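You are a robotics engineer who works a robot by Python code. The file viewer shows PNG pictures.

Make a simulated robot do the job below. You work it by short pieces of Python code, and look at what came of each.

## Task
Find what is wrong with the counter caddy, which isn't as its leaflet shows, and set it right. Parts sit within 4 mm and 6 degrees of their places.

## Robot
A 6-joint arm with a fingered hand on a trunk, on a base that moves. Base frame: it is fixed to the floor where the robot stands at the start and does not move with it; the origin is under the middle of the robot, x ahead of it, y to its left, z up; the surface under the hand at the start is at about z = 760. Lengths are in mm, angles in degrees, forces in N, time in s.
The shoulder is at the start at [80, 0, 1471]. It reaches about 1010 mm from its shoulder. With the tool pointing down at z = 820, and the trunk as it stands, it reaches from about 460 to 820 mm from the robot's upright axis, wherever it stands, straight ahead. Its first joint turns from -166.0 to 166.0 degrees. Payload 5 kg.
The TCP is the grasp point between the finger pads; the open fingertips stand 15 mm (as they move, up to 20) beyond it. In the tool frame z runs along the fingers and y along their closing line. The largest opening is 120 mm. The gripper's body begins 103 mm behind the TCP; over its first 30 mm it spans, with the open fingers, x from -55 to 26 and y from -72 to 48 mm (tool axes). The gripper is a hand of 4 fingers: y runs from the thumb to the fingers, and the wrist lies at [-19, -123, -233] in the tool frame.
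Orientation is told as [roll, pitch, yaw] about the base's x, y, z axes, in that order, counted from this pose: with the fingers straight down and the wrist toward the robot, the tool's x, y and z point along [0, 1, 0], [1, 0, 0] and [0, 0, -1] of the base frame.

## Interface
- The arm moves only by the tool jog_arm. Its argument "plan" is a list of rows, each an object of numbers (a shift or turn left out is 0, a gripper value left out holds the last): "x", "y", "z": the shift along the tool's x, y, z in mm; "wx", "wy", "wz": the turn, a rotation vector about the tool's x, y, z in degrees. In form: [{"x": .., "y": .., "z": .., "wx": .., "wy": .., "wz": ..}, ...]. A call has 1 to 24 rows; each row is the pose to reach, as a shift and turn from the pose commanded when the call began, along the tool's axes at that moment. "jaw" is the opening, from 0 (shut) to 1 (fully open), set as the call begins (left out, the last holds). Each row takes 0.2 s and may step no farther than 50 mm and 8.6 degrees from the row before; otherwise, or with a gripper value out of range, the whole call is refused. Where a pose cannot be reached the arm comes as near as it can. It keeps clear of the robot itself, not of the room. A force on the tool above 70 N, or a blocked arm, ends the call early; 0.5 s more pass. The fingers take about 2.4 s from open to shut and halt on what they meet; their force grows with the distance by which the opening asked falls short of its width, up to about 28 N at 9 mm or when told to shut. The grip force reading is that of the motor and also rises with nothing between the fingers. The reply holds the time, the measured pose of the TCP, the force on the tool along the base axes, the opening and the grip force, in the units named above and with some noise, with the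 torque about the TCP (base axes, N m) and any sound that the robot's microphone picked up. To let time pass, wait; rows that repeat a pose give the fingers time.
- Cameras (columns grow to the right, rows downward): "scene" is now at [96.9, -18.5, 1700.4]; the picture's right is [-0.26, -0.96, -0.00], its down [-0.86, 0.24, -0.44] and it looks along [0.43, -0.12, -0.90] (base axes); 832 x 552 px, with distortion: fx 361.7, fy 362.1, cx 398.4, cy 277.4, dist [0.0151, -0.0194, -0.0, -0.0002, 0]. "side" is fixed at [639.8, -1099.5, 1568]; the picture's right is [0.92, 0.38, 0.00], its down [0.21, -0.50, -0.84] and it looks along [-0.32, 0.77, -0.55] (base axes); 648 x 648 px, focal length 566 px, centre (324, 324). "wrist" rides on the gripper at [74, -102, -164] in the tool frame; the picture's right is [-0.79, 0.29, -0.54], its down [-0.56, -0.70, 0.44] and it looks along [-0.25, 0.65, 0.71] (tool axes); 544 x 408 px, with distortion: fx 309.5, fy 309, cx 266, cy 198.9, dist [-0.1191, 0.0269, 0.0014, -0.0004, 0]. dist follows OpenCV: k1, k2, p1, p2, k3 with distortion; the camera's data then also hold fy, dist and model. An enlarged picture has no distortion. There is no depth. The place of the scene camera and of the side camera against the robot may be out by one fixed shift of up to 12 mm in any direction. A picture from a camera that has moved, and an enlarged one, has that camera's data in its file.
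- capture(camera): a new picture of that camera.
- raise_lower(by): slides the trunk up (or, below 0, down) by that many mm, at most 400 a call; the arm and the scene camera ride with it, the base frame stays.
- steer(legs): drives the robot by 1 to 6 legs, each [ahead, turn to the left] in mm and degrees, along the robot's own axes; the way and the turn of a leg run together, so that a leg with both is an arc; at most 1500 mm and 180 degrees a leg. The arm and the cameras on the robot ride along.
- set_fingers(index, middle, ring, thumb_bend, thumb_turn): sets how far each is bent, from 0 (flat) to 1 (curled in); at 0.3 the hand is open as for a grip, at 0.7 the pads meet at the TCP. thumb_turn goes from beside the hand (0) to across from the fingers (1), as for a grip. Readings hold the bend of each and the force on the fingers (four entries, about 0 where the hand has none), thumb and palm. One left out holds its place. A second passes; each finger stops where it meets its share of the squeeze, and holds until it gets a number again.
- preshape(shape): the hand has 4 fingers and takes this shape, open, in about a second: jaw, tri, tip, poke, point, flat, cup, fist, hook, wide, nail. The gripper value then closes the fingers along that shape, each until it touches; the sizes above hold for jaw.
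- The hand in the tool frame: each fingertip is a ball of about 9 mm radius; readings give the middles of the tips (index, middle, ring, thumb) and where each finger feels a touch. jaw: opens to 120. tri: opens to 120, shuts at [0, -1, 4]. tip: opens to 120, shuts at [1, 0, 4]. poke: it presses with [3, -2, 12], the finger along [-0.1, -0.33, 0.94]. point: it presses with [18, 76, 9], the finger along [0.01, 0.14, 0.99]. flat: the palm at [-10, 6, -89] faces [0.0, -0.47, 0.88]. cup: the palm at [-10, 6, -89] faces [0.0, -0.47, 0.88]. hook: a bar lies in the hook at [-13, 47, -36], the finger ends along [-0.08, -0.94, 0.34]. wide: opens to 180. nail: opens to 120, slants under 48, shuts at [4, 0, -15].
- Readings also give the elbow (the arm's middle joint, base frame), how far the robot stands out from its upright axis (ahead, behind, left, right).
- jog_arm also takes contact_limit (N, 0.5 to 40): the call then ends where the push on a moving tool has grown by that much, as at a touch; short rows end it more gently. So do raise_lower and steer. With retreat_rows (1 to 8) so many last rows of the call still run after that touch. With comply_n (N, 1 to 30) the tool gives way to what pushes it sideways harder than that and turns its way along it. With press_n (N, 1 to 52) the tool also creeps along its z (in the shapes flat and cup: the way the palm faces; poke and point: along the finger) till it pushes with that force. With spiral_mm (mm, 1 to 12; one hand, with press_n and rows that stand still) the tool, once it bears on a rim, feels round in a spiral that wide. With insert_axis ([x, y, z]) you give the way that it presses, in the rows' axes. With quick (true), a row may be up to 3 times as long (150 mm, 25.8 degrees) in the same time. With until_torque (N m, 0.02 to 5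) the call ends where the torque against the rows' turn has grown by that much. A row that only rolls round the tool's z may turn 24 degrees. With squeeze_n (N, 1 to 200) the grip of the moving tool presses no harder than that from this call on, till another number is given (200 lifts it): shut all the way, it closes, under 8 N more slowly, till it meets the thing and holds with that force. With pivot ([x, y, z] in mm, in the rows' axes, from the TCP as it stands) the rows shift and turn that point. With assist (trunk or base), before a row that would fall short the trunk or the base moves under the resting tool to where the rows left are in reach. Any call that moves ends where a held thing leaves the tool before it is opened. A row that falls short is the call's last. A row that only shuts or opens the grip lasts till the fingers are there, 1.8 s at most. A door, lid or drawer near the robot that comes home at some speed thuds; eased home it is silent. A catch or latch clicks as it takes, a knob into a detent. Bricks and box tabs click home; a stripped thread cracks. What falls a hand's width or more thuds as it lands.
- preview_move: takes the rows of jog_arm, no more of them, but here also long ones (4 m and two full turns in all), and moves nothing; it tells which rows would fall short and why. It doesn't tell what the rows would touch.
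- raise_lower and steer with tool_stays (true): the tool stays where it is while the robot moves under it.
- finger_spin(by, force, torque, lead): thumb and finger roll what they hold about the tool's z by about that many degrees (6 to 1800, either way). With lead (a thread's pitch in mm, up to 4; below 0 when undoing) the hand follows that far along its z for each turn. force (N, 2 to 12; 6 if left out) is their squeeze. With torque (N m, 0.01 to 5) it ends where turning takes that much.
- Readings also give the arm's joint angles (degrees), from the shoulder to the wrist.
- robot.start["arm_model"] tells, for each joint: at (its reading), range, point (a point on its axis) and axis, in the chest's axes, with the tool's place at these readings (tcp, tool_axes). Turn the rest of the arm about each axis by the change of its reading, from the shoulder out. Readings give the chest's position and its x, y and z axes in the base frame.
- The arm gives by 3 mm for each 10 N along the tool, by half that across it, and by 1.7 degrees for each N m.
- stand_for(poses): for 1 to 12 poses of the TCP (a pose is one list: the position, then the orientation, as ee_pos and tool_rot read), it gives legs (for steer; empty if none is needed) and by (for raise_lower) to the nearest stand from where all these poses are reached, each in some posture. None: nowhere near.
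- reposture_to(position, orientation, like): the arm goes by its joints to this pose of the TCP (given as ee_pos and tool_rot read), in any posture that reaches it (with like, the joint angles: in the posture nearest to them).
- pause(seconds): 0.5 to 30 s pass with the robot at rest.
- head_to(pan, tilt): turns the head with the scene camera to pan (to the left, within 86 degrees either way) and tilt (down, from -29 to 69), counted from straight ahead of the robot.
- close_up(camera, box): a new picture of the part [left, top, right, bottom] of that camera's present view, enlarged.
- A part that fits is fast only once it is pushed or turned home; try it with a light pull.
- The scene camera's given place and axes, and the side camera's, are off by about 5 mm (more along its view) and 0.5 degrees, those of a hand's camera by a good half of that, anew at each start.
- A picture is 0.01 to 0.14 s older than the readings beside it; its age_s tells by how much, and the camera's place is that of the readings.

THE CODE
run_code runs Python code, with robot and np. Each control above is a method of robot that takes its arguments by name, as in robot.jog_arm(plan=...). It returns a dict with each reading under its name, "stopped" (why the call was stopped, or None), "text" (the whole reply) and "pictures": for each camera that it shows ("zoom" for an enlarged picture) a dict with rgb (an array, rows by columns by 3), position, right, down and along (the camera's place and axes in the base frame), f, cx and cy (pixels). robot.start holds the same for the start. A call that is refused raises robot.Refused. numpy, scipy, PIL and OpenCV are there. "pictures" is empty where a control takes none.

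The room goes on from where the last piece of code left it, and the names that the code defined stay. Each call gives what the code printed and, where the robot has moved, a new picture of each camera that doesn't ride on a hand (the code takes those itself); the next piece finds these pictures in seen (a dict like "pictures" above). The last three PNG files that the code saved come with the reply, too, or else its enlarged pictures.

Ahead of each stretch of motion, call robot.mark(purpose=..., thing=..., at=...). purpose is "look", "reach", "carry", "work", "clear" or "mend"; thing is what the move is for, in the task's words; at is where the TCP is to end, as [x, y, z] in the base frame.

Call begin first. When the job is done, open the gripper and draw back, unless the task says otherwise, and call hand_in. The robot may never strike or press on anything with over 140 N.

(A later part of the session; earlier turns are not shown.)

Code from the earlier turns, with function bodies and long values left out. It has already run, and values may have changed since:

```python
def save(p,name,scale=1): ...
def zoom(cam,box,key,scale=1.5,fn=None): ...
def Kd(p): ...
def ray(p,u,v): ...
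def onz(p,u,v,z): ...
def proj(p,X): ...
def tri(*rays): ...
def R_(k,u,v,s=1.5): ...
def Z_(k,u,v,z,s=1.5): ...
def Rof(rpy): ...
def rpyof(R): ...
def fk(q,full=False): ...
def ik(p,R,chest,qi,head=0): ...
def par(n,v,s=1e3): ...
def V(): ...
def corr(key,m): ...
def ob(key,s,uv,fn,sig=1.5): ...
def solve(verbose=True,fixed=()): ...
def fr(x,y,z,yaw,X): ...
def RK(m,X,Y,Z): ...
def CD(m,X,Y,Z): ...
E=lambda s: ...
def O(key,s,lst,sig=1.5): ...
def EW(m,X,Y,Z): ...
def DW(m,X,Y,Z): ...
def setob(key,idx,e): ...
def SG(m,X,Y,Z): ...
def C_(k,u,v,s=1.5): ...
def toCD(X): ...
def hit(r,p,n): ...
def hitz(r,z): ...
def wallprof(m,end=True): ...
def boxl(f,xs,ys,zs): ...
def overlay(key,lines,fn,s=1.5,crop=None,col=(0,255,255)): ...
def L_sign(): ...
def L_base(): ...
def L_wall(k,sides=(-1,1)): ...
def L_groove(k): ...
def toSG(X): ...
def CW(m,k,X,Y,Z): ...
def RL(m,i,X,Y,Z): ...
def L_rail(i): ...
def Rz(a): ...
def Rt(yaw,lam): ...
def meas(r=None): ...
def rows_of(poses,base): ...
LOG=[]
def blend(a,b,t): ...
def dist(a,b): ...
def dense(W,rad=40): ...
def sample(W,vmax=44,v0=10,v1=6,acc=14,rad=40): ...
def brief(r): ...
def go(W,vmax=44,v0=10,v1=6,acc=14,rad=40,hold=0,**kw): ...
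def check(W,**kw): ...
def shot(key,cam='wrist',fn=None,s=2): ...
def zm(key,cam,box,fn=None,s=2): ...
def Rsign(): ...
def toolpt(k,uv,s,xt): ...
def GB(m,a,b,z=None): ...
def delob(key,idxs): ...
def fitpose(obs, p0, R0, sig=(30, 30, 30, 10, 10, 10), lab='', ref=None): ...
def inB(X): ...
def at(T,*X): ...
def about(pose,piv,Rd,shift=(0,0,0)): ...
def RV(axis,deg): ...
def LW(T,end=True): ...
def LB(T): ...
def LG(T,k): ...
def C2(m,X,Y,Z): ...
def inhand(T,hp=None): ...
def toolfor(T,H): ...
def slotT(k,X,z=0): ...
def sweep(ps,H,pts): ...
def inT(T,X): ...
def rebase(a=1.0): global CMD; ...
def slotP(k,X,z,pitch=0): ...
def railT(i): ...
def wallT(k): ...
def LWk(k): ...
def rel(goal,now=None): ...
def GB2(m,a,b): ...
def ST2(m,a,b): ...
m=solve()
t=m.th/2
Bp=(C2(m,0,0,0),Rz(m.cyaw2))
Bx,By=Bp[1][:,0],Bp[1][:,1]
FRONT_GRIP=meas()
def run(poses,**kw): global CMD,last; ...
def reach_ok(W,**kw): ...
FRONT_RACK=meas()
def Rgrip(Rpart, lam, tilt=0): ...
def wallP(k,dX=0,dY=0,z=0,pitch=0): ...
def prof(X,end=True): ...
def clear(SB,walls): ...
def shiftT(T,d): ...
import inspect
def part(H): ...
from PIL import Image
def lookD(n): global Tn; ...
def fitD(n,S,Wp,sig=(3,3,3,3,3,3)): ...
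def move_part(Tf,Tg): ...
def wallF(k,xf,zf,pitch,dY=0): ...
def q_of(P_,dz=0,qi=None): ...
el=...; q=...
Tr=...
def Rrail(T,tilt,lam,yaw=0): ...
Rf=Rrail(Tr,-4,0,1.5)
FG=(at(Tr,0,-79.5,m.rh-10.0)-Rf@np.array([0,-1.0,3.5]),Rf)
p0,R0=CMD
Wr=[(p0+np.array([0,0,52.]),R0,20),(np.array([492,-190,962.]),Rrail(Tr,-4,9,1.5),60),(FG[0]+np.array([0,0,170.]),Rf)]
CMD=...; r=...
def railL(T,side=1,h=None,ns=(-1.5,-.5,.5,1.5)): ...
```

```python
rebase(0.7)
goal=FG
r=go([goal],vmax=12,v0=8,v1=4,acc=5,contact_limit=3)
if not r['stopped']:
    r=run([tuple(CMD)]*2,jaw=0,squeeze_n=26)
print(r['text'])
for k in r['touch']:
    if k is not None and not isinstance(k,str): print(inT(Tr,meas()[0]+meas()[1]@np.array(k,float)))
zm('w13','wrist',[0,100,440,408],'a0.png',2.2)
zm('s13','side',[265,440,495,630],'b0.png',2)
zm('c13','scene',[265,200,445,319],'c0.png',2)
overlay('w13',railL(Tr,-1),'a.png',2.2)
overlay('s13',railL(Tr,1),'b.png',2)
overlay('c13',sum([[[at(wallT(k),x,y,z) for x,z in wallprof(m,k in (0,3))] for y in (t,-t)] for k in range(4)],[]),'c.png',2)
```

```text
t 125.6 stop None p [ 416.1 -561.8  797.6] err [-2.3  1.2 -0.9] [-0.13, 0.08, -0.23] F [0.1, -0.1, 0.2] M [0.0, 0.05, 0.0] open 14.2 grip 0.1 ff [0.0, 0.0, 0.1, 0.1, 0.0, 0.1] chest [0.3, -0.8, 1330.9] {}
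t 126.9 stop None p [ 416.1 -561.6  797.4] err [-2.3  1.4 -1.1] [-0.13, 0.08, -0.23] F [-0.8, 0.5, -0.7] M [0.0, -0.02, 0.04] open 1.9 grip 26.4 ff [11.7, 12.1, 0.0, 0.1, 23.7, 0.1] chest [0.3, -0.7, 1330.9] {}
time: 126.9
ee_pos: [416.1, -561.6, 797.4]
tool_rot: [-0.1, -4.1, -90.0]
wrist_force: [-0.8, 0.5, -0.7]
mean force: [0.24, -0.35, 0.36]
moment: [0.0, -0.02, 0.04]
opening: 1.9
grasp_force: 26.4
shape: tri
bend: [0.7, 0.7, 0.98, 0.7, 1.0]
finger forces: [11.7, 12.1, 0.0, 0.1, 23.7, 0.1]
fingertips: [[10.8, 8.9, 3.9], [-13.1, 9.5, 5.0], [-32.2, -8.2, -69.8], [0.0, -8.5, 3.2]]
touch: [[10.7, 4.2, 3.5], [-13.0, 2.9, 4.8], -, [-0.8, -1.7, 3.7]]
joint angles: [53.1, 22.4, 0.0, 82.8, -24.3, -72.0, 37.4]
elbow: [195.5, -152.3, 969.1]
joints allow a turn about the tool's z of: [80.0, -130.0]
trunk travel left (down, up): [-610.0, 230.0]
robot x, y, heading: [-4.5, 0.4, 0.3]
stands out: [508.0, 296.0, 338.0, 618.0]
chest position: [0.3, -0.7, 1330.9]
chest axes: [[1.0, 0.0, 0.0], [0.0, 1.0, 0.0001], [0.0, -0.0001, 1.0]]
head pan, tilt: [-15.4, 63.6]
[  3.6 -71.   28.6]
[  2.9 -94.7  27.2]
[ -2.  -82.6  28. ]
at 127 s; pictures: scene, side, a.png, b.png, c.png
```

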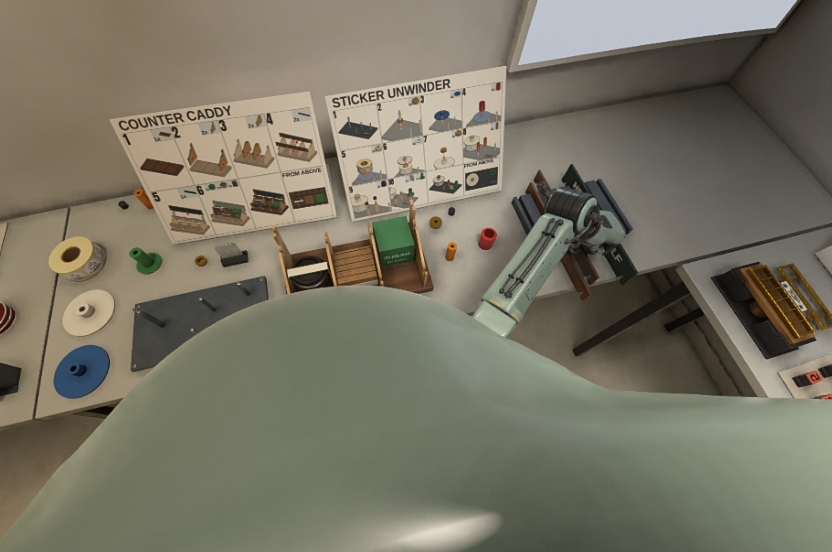

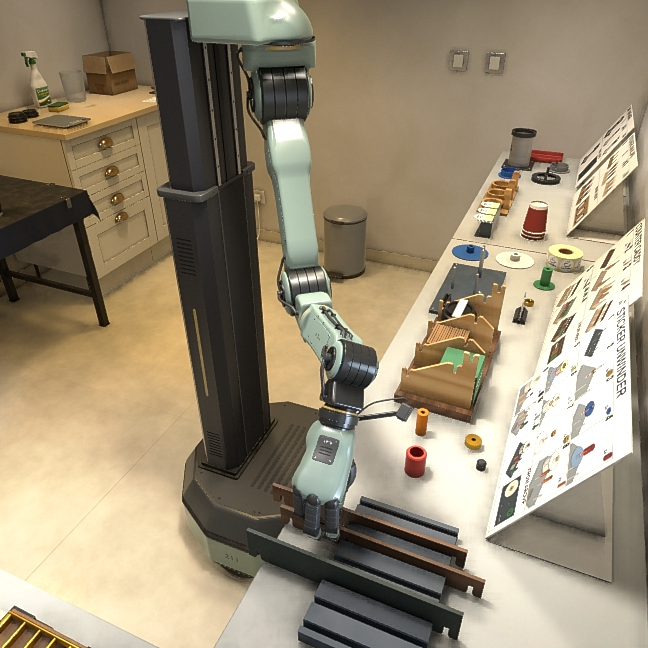

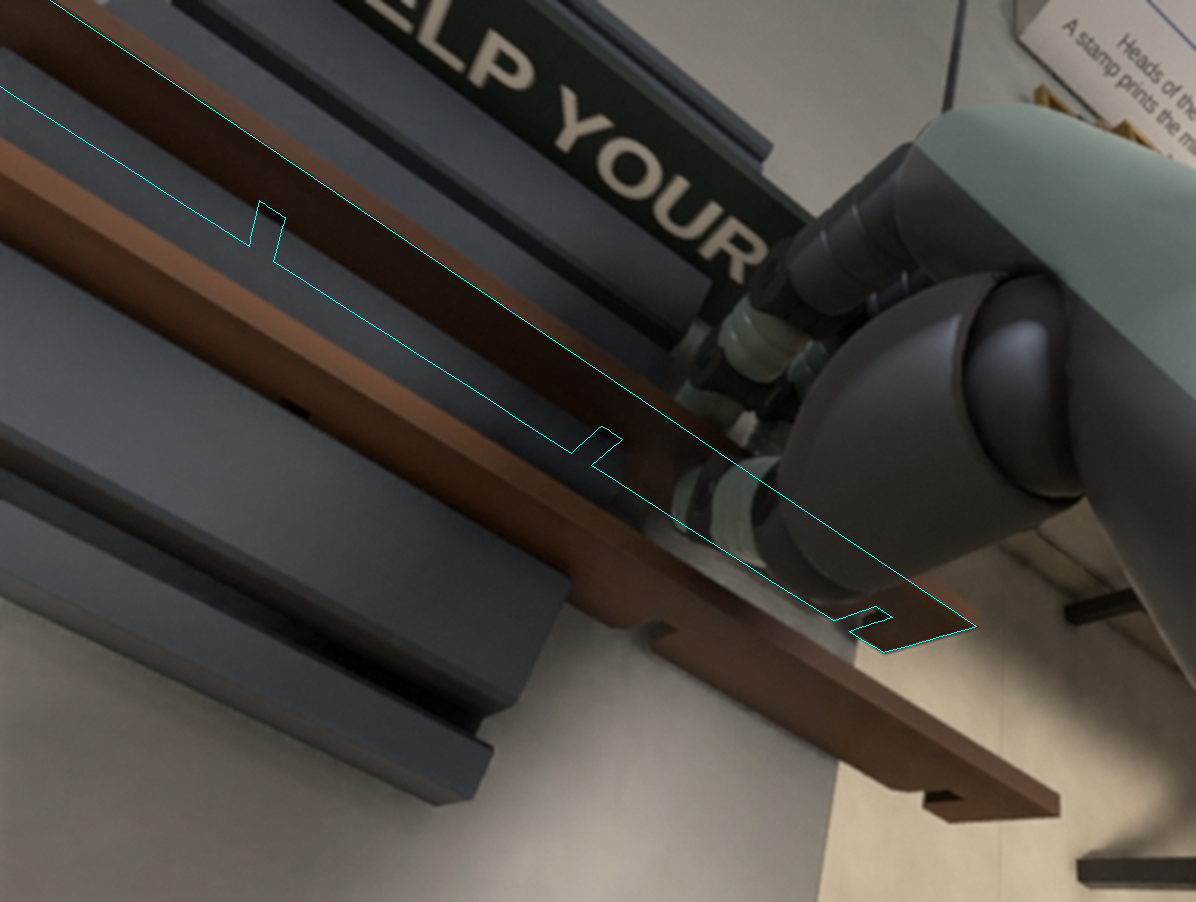

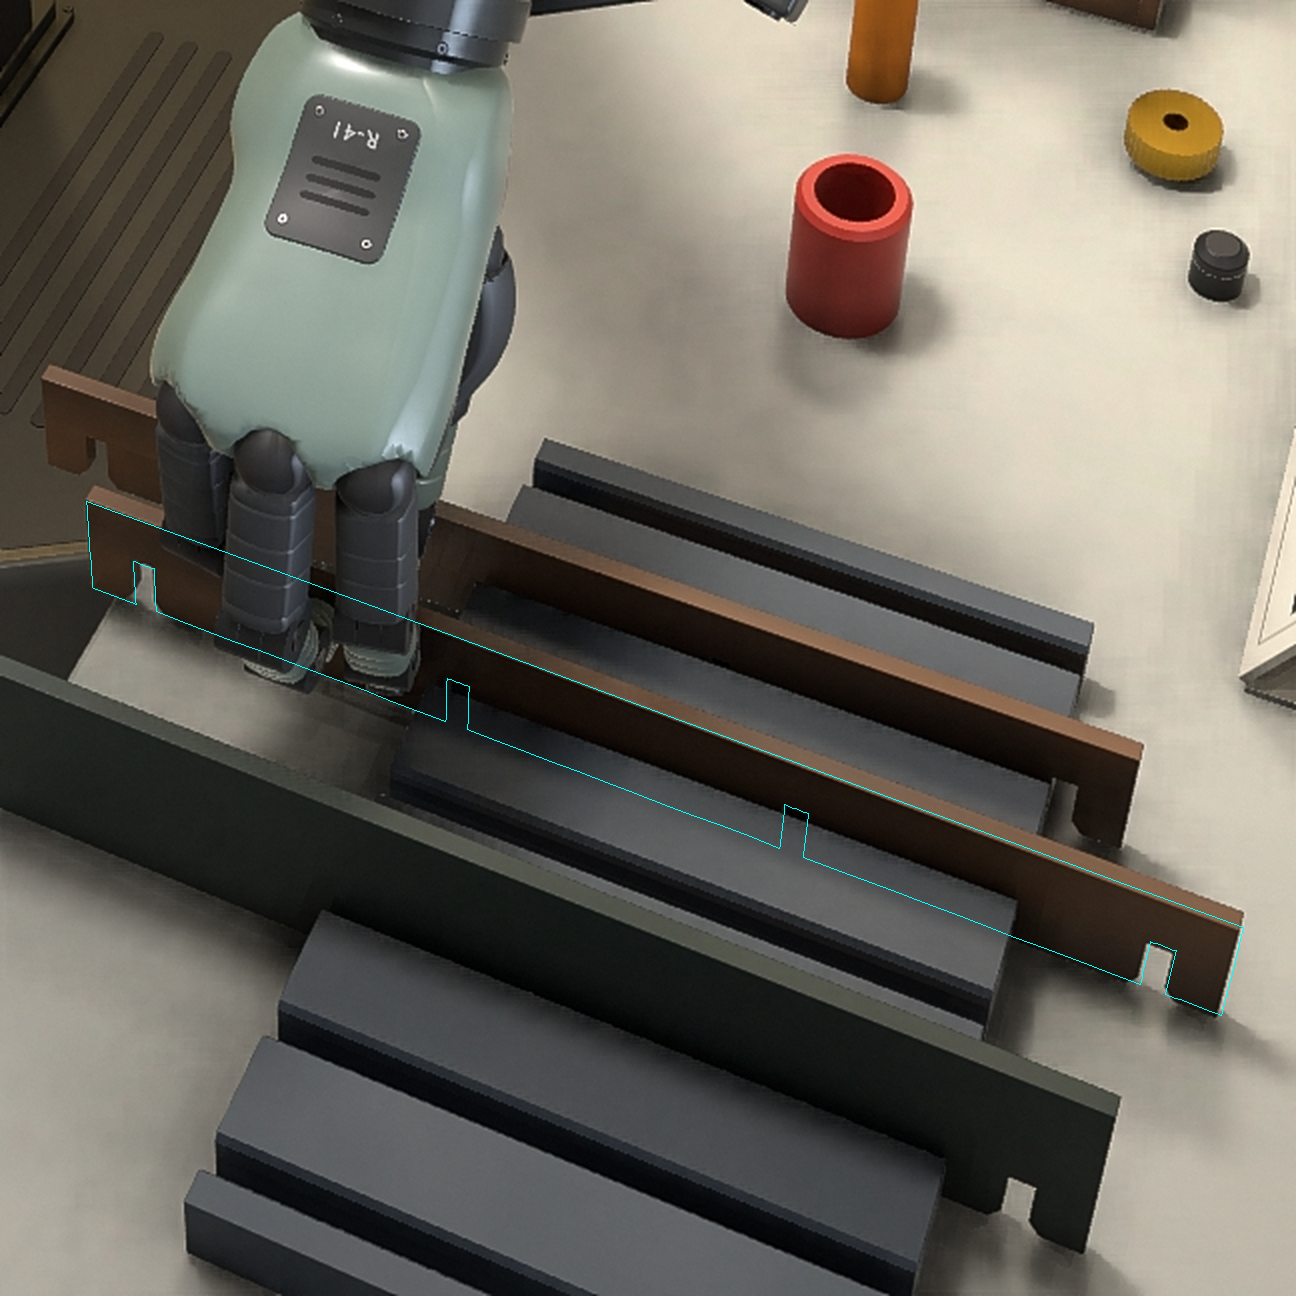

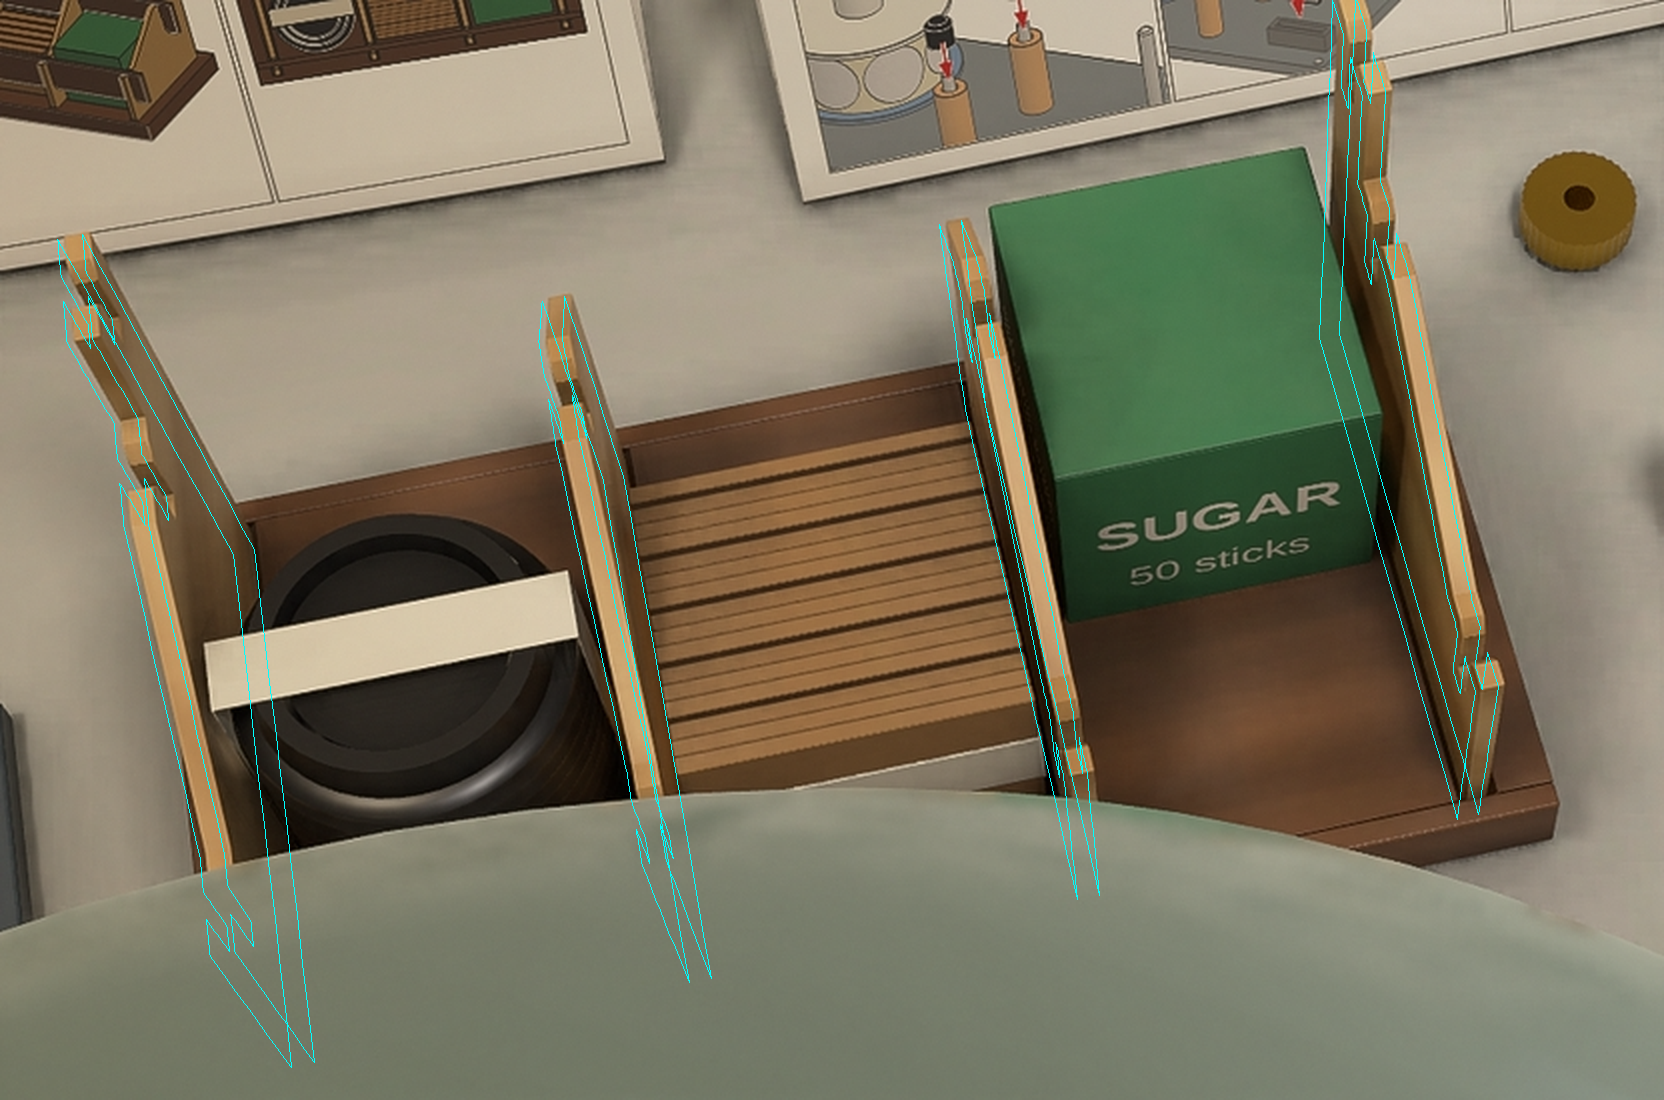

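```python
Tr2=shiftT(Tr,[-0.5,0.3,0])
Hr=inhand(Tr2)
gY=inT(Tr2,meas()[0])[1]; print(gY)
def railP(X,Y,z,pitch=0,yaw=0,lean=0,gy=None):
    # rail pose: point of its bottom edge under the grip at caddy (X, gy+Y, z); pitch>0: left (far) end up
    gy=gY if gy is None else gy
    R=Bp[1]@Rz(yaw)@RV([1,0,0],pitch)@RV([0,1,0],lean)
    return at(Bp,X,gy+Y,z)-R@np.array([0,gy,0]),R
def railW(x,y,z,yaw,pitch,gy=None):
    gy=gY if gy is None else gy
    R=Rz(yaw)@RV([1,0,0],pitch)
    return np.array([x,y,m.tz+z])-R@np.array([0,gy,0]),R
g0=at(Tr2,0,gY,0); y0=m.ryaw-90.3
Wc=[(CMD[0]+np.array([0,0,30.]),CMD[1],10),
    toolfor(railW(g0[0],g0[1]+2,80,y0+3,3),Hr)+(25,),
    toolfor(railW(424,-520,108,-55,3),Hr)+(60,),
    toolfor(railW(424,-400,112,-3,3),Hr)+(60,),
    toolfor(railP(m.n1-7,-60,112,3),Hr)+(30,),
    toolfor(railP(m.n1-3,0,100,3.5),Hr)]
ps=dense([tuple(CMD)]+Wc)
bot=[(0,y,0) for y in np.linspace(-m.rl/2,m.rl/2,30)]
S_=sweep(ps,Hr,bot).reshape(-1,3); SB=np.array([inB(x) for x in S_])
print('walls',clear(SB,[0,1,2,3]))
s=(SB[:,1]>-175)&(SB[:,1]<175); print('over caddy X',SB[s,0].min(),SB[s,0].max(),'z',SB[s,2].min())
SR=np.array([inT((RK(m,0,0,0),Rz(m.ryaw)),x) for x in S_])
for k,h in ((2,43.2),(5,65.2)):
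    s=(abs(SR[:,1]+(k-1)*m.rp)<8); print('slot',k,(SR[s,2].min()-h) if s.any() else None)
s=(S_[:,1]>-450)&(S_[:,1]<-200); print('between z',S_[s,2].min()-m.tz,'x max',S_[s,0].max())
print(reach_ok(Wc,vmax=38,v0=5,v1=6,acc=7))
for q in Wc: print(q_of(q,-140,[30,0,0,110,0,-80,0])[0].round(0))
```

```text
-81.27703011881337
walls [30.6, 24.3, 18.6, 12.3]
over caddy X -68.57044523408467 -3.2901389347204555 z 94.73817288296289
slot 2 48.91440935744963
slot 5 None
between z 97.09622944470186 x max 652.6489581084263
27 rows: every row is in reach
True
[ 53.  24.   0.  86. -24. -76.  35.]
[ 55.  23.   0.  94. -19. -81.  30.]
[ 61.  21.   0. 103.   7. -83.  -5.]
[  65.   20.    0.  106.   38. -103.  -45.]
[  43.   -4.    0.  137.   28. -100.  -27.]
[ 33.  -9.   0. 140.  23. -95. -21.]
at 127 s; pictures: scene, side
```

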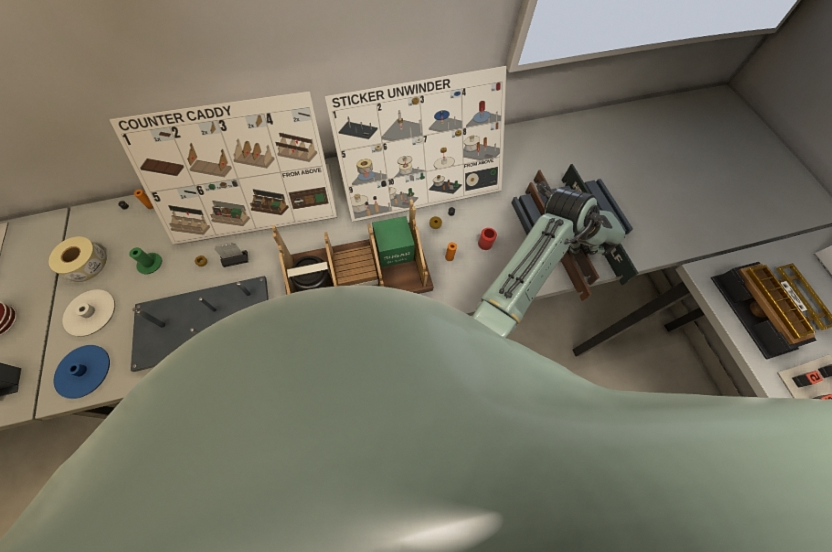

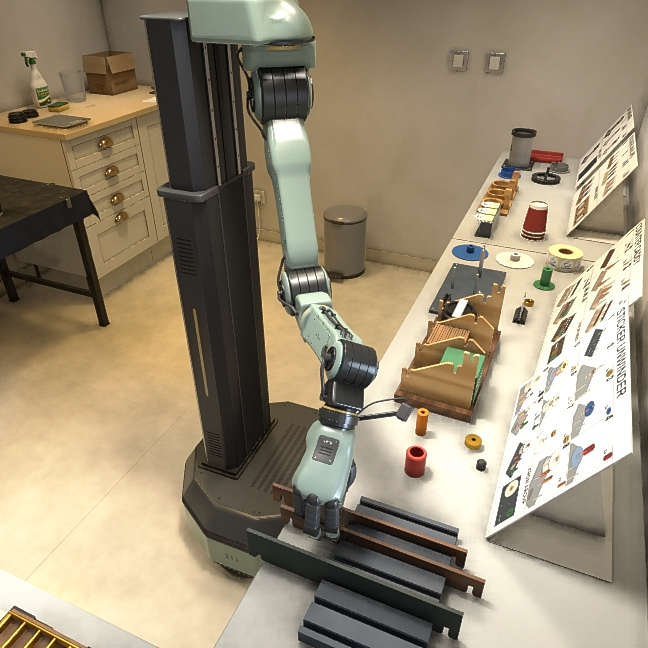

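```python
Wc=[(CMD[0]+np.array([0,0,30.]),CMD[1],10),
    toolfor(railW(g0[0],g0[1]+2,80,y0+3,3),Hr)+(25,),
    toolfor(railW(420,-535,108,-55,3.5),Hr)+(60,),
    toolfor(railW(420,-445,112,-1,3.5),Hr)+(40,),
    toolfor(railP(m.n1-7,-60,112,3.5),Hr)+(30,),
    toolfor(railP(m.n1-3,0,100,3.5),Hr)]
ps=dense([tuple(CMD)]+Wc)
S_=sweep(ps,Hr,bot).reshape(-1,3); SB=np.array([inB(x) for x in S_])
c=clear(SB,[0,1,2,3]); print('walls',c)
s=(SB[:,1]>-175)&(SB[:,1]<175); print('over caddy X',SB[s,0].min(),SB[s,0].max(),'z',SB[s,2].min())
SR=np.array([inT((RK(m,0,0,0),Rz(m.ryaw)),x) for x in S_])
for k,h in ((2,43.2),(5,65.2)):
    s2=(abs(SR[:,1]+(k-1)*m.rp)<8); print('slot',k,(SR[s2,2].min()-h) if s2.any() else None)
ok=reach_ok(Wc,vmax=38,v0=5,v1=6,acc=7)
if ok and min(c)>10 and SB[s,0].max()<-45:
    robot.mark(purpose='carry',thing='front rail of the counter caddy',at=toolfor(railP(m.n1,0,43.5),Hr)[0].tolist())
    ps=sample([tuple(CMD)]+Wc,38,5,6,7,40); print(len(ps))
    ps=sample([tuple(CMD)]+Wc,46,5,6,9,40); print(len(ps))
    r=run(ps)
    Tn=part(Hr)
    zm('w14','wrist',[0,0,544,408],'a0.png',2.2)
    zm('s14','side',[375,265,495,385],'b0.png',2)
    zm('c14','scene',[265,200,445,319],'c0.png',2)
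    WL=lambda sd:[[at(wallT(k),x,sd*t,z) for x,z in wallprof(m,k in (0,3))] for k in range(4)]
    overlay('w14',railL(Tn,-1)+WL(1),'a.png',2.2)
    overlay('s14',railL(Tn,1),'b.png',2)
    overlay('c14',railL(Tn,-1),'c.png',2)
    print(r['text'])
```

```text
walls [30.6, 24.3, 18.6, 12.3]
over caddy X -72.72362696893141 -61.94313709444984 z 94.73817288296289
slot 2 49.93812300705217
slot 5 None
29 rows: every row is in reach
29
25
t 132.2 stop None p [ 435.5 -109.8  893.8] err [ 0.1  0.8 -0.8] [-0.03, -0.2, -0.4] F [-0.4, -0.6, 0.4] M [-0.02, 0.0, -0.03] open 2.4 grip 25.8 ff [12.3, 11.9, 0.1, 0.0, 24.1, 0.0] chest [0.3, -0.4, 1330.9] {}
t 132.6 stop None p [ 434.1 -103.2  891.6] err [-1.9  1.8 -1.9] [0.07, -0.2, -0.3] F [0.3, -0.2, -0.8] M [-0.07, -0.02, -0.02] open 1.4 grip 26.2 ff [12.9, 12.8, 0.0, 0.0, 25.8, 0.0] chest [0.2, -0.2, 1330.9] {}
time: 132.6
ee_pos: [434.1, -103.2, 891.6]
tool_rot: [3.5, -4.4, -1.4]
wrist_force: [0.3, -0.2, -0.8]
moment: [-0.07, -0.02, -0.02]
opening: 1.4
grasp_force: 26.2
shape: tri
bend: [0.7, 0.7, 1.0, 0.7, 1.0]
finger forces: [12.9, 12.8, 0.0, 0.0, 25.8, 0.0]
fingertips: [[12.6, 9.3, 4.5], [-11.9, 9.0, 5.5], [-32.7, -4.9, -78.3], [-1.2, -8.4, 3.4]]
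touch: [[11.4, 2.4, 4.2], [-12.6, 3.1, 3.5], -, [-0.9, -3.6, 4.0]]
joint angles: [32.2, -9.9, 0.0, 140.2, 22.4, -94.1, -20.8]
elbow: [51.5, 19.3, 922.9]
joints allow a turn about the tool's z of: [70.0, -40.0]
trunk travel left (down, up): [-610.0, 230.0]
robot x, y, heading: [-4.5, 0.4, 0.3]
stands out: [490.0, 296.0, 338.0, 338.0]
chest position: [0.2, -0.2, 1330.9]
chest axes: [[1.0, 0.0, 0.0001], [0.0, 1.0, -0.0002], [-0.0001, 0.0002, 1.0]]
head pan, tilt: [-15.4, 63.6]
at 133 s; pictures: scene, side, a.png, b.png, c.png
```

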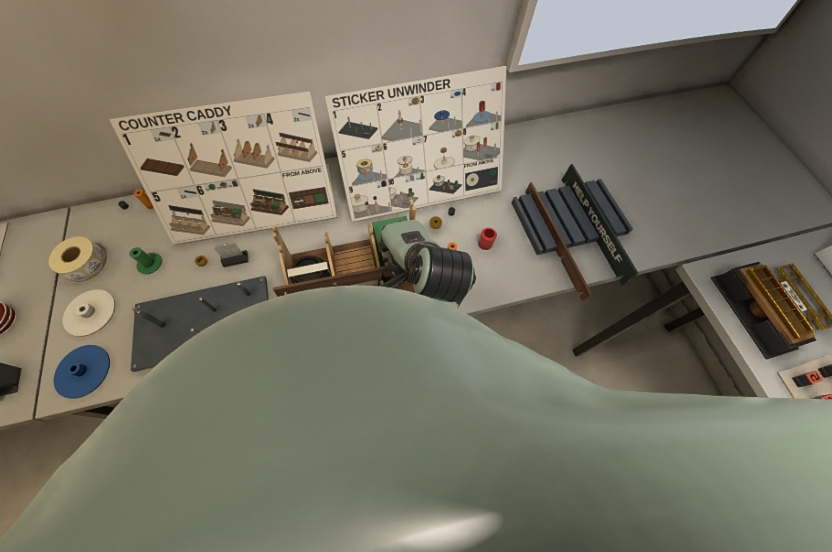

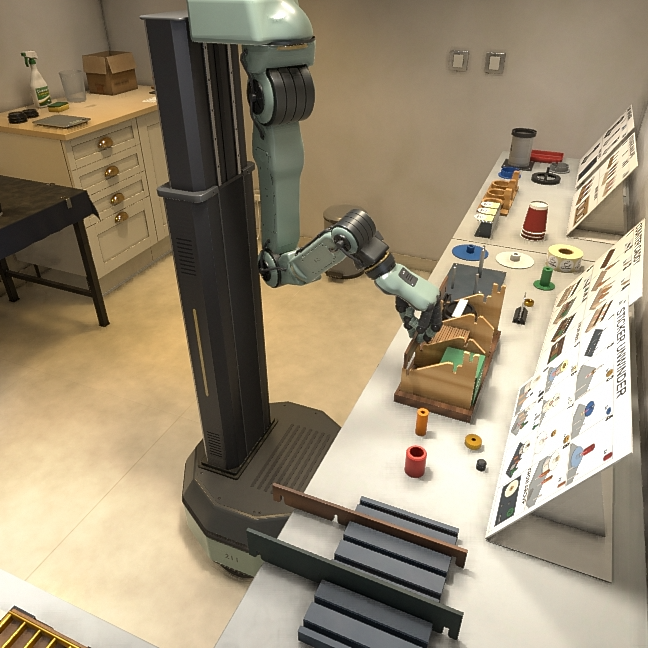

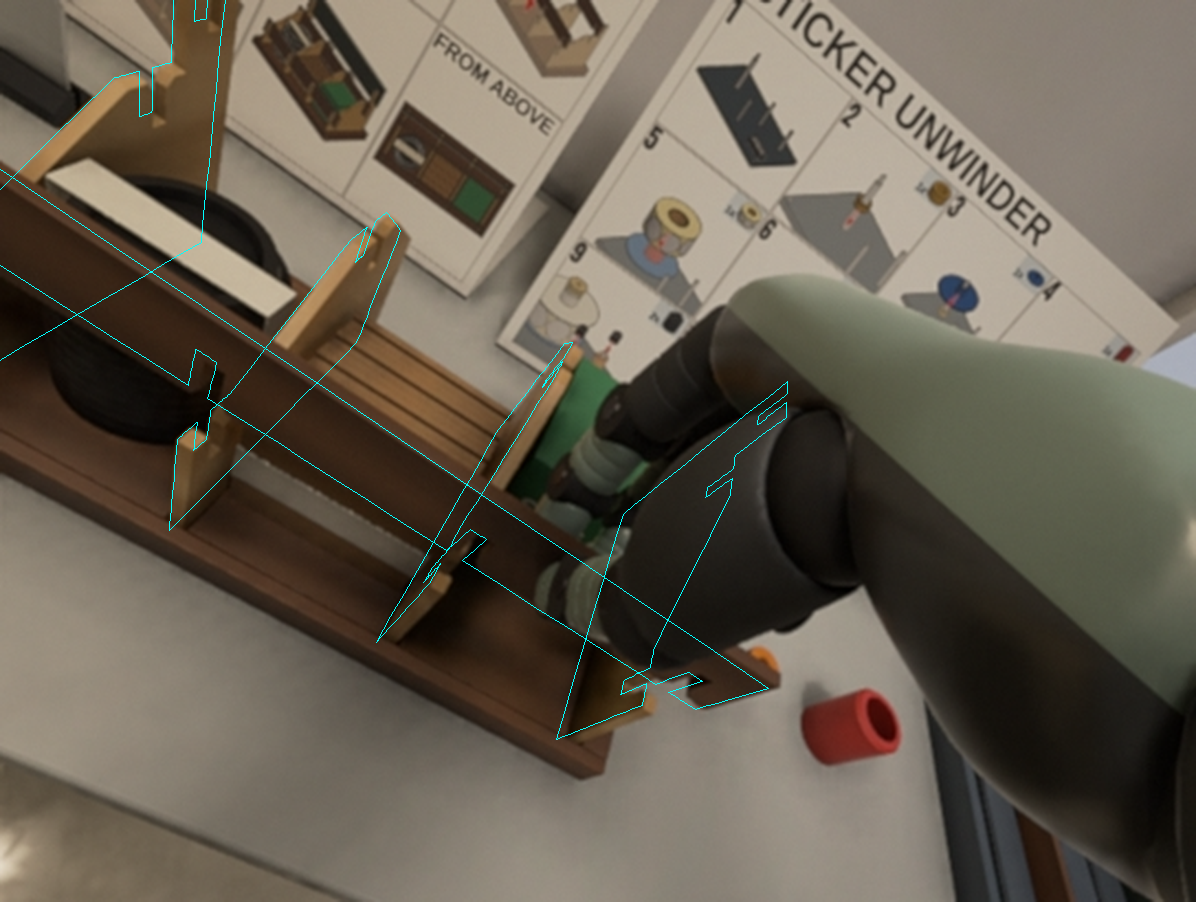

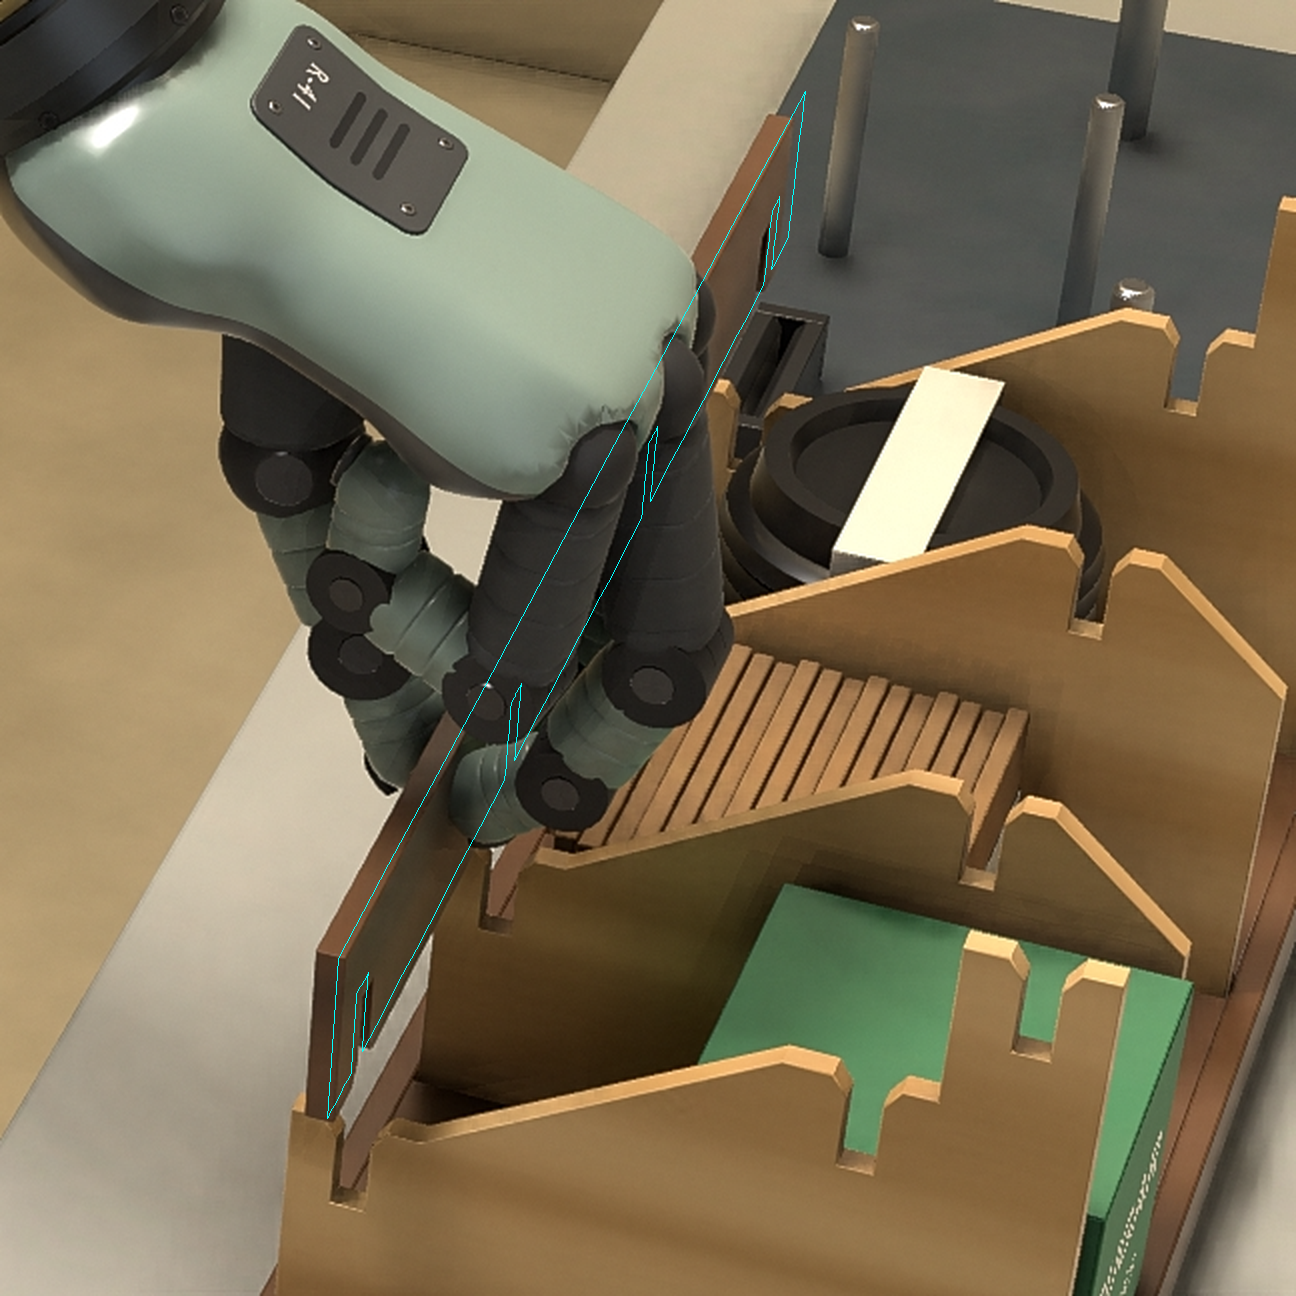

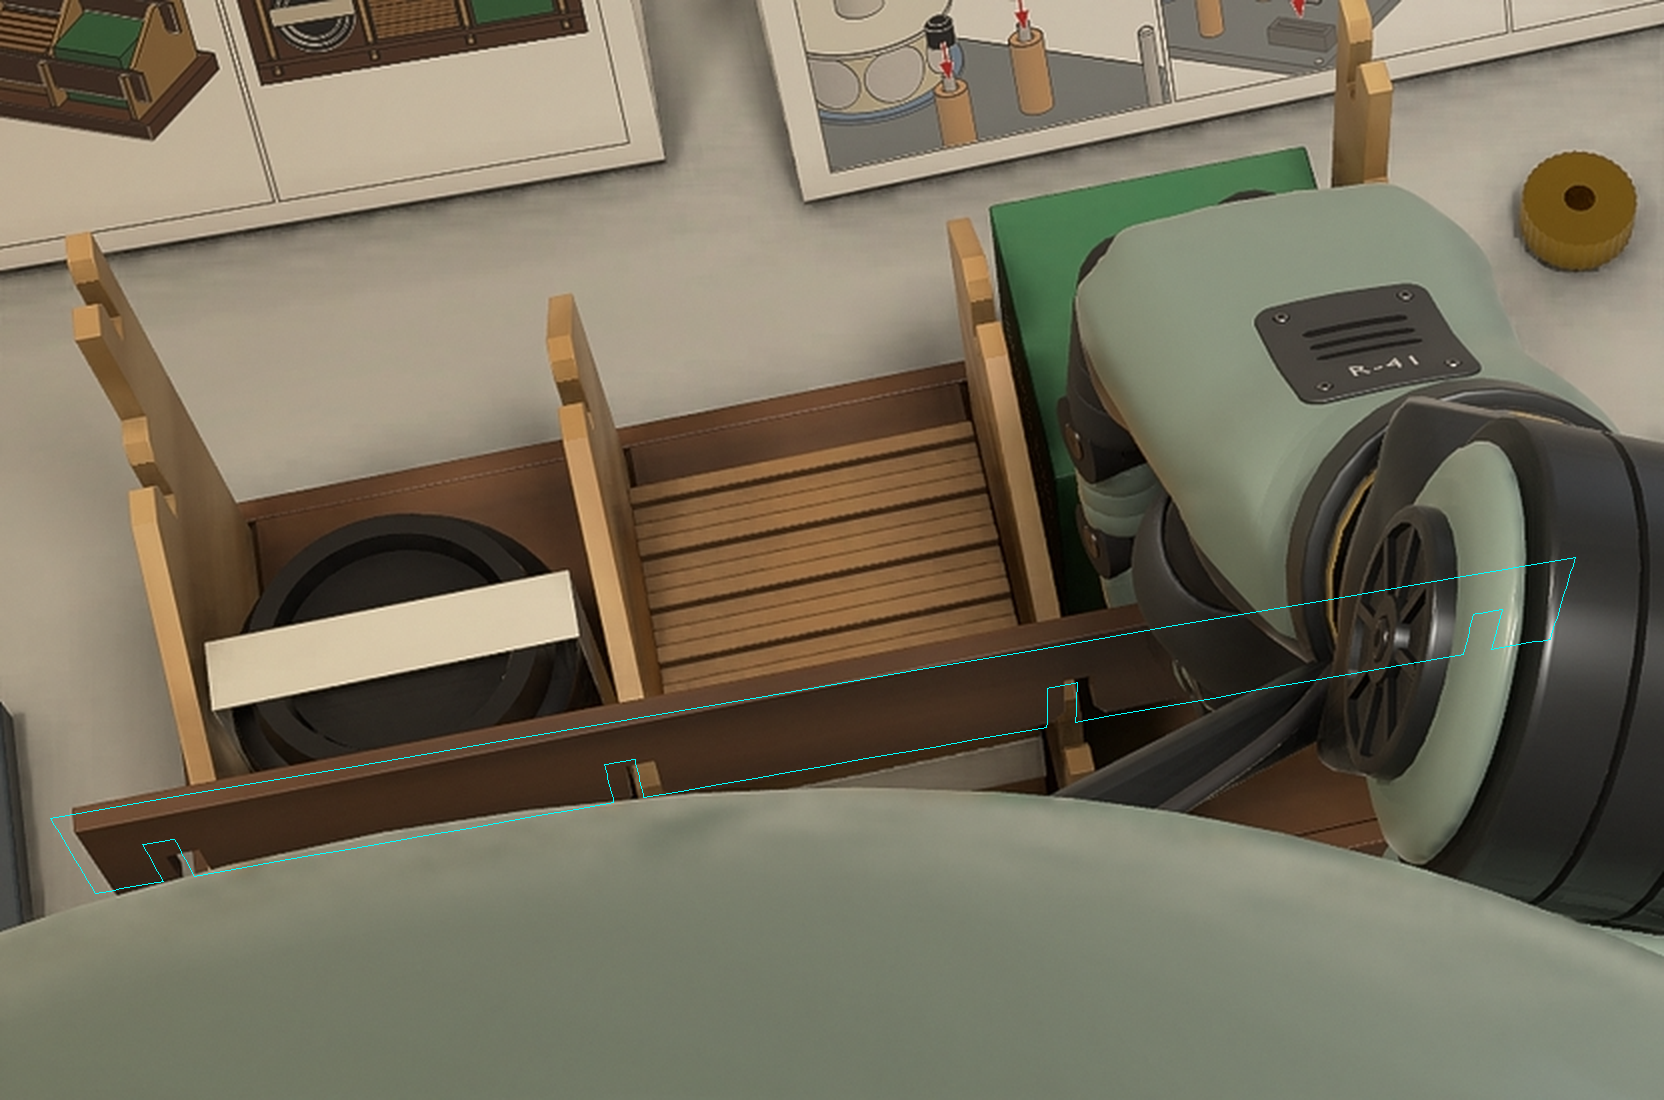

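```python
zm('w14a','wrist',[0,60,240,240],'a.png',2.2)
zm('w14b','wrist',[160,210,380,375],'b.png',2.2)
Image.open('b0.png').save('c.png')
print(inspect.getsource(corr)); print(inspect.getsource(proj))
```

```text
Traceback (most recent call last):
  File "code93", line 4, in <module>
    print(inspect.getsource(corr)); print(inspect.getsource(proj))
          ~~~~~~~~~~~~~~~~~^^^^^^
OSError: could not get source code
at 133 s; pictures: a.png, b.png, c.png
```

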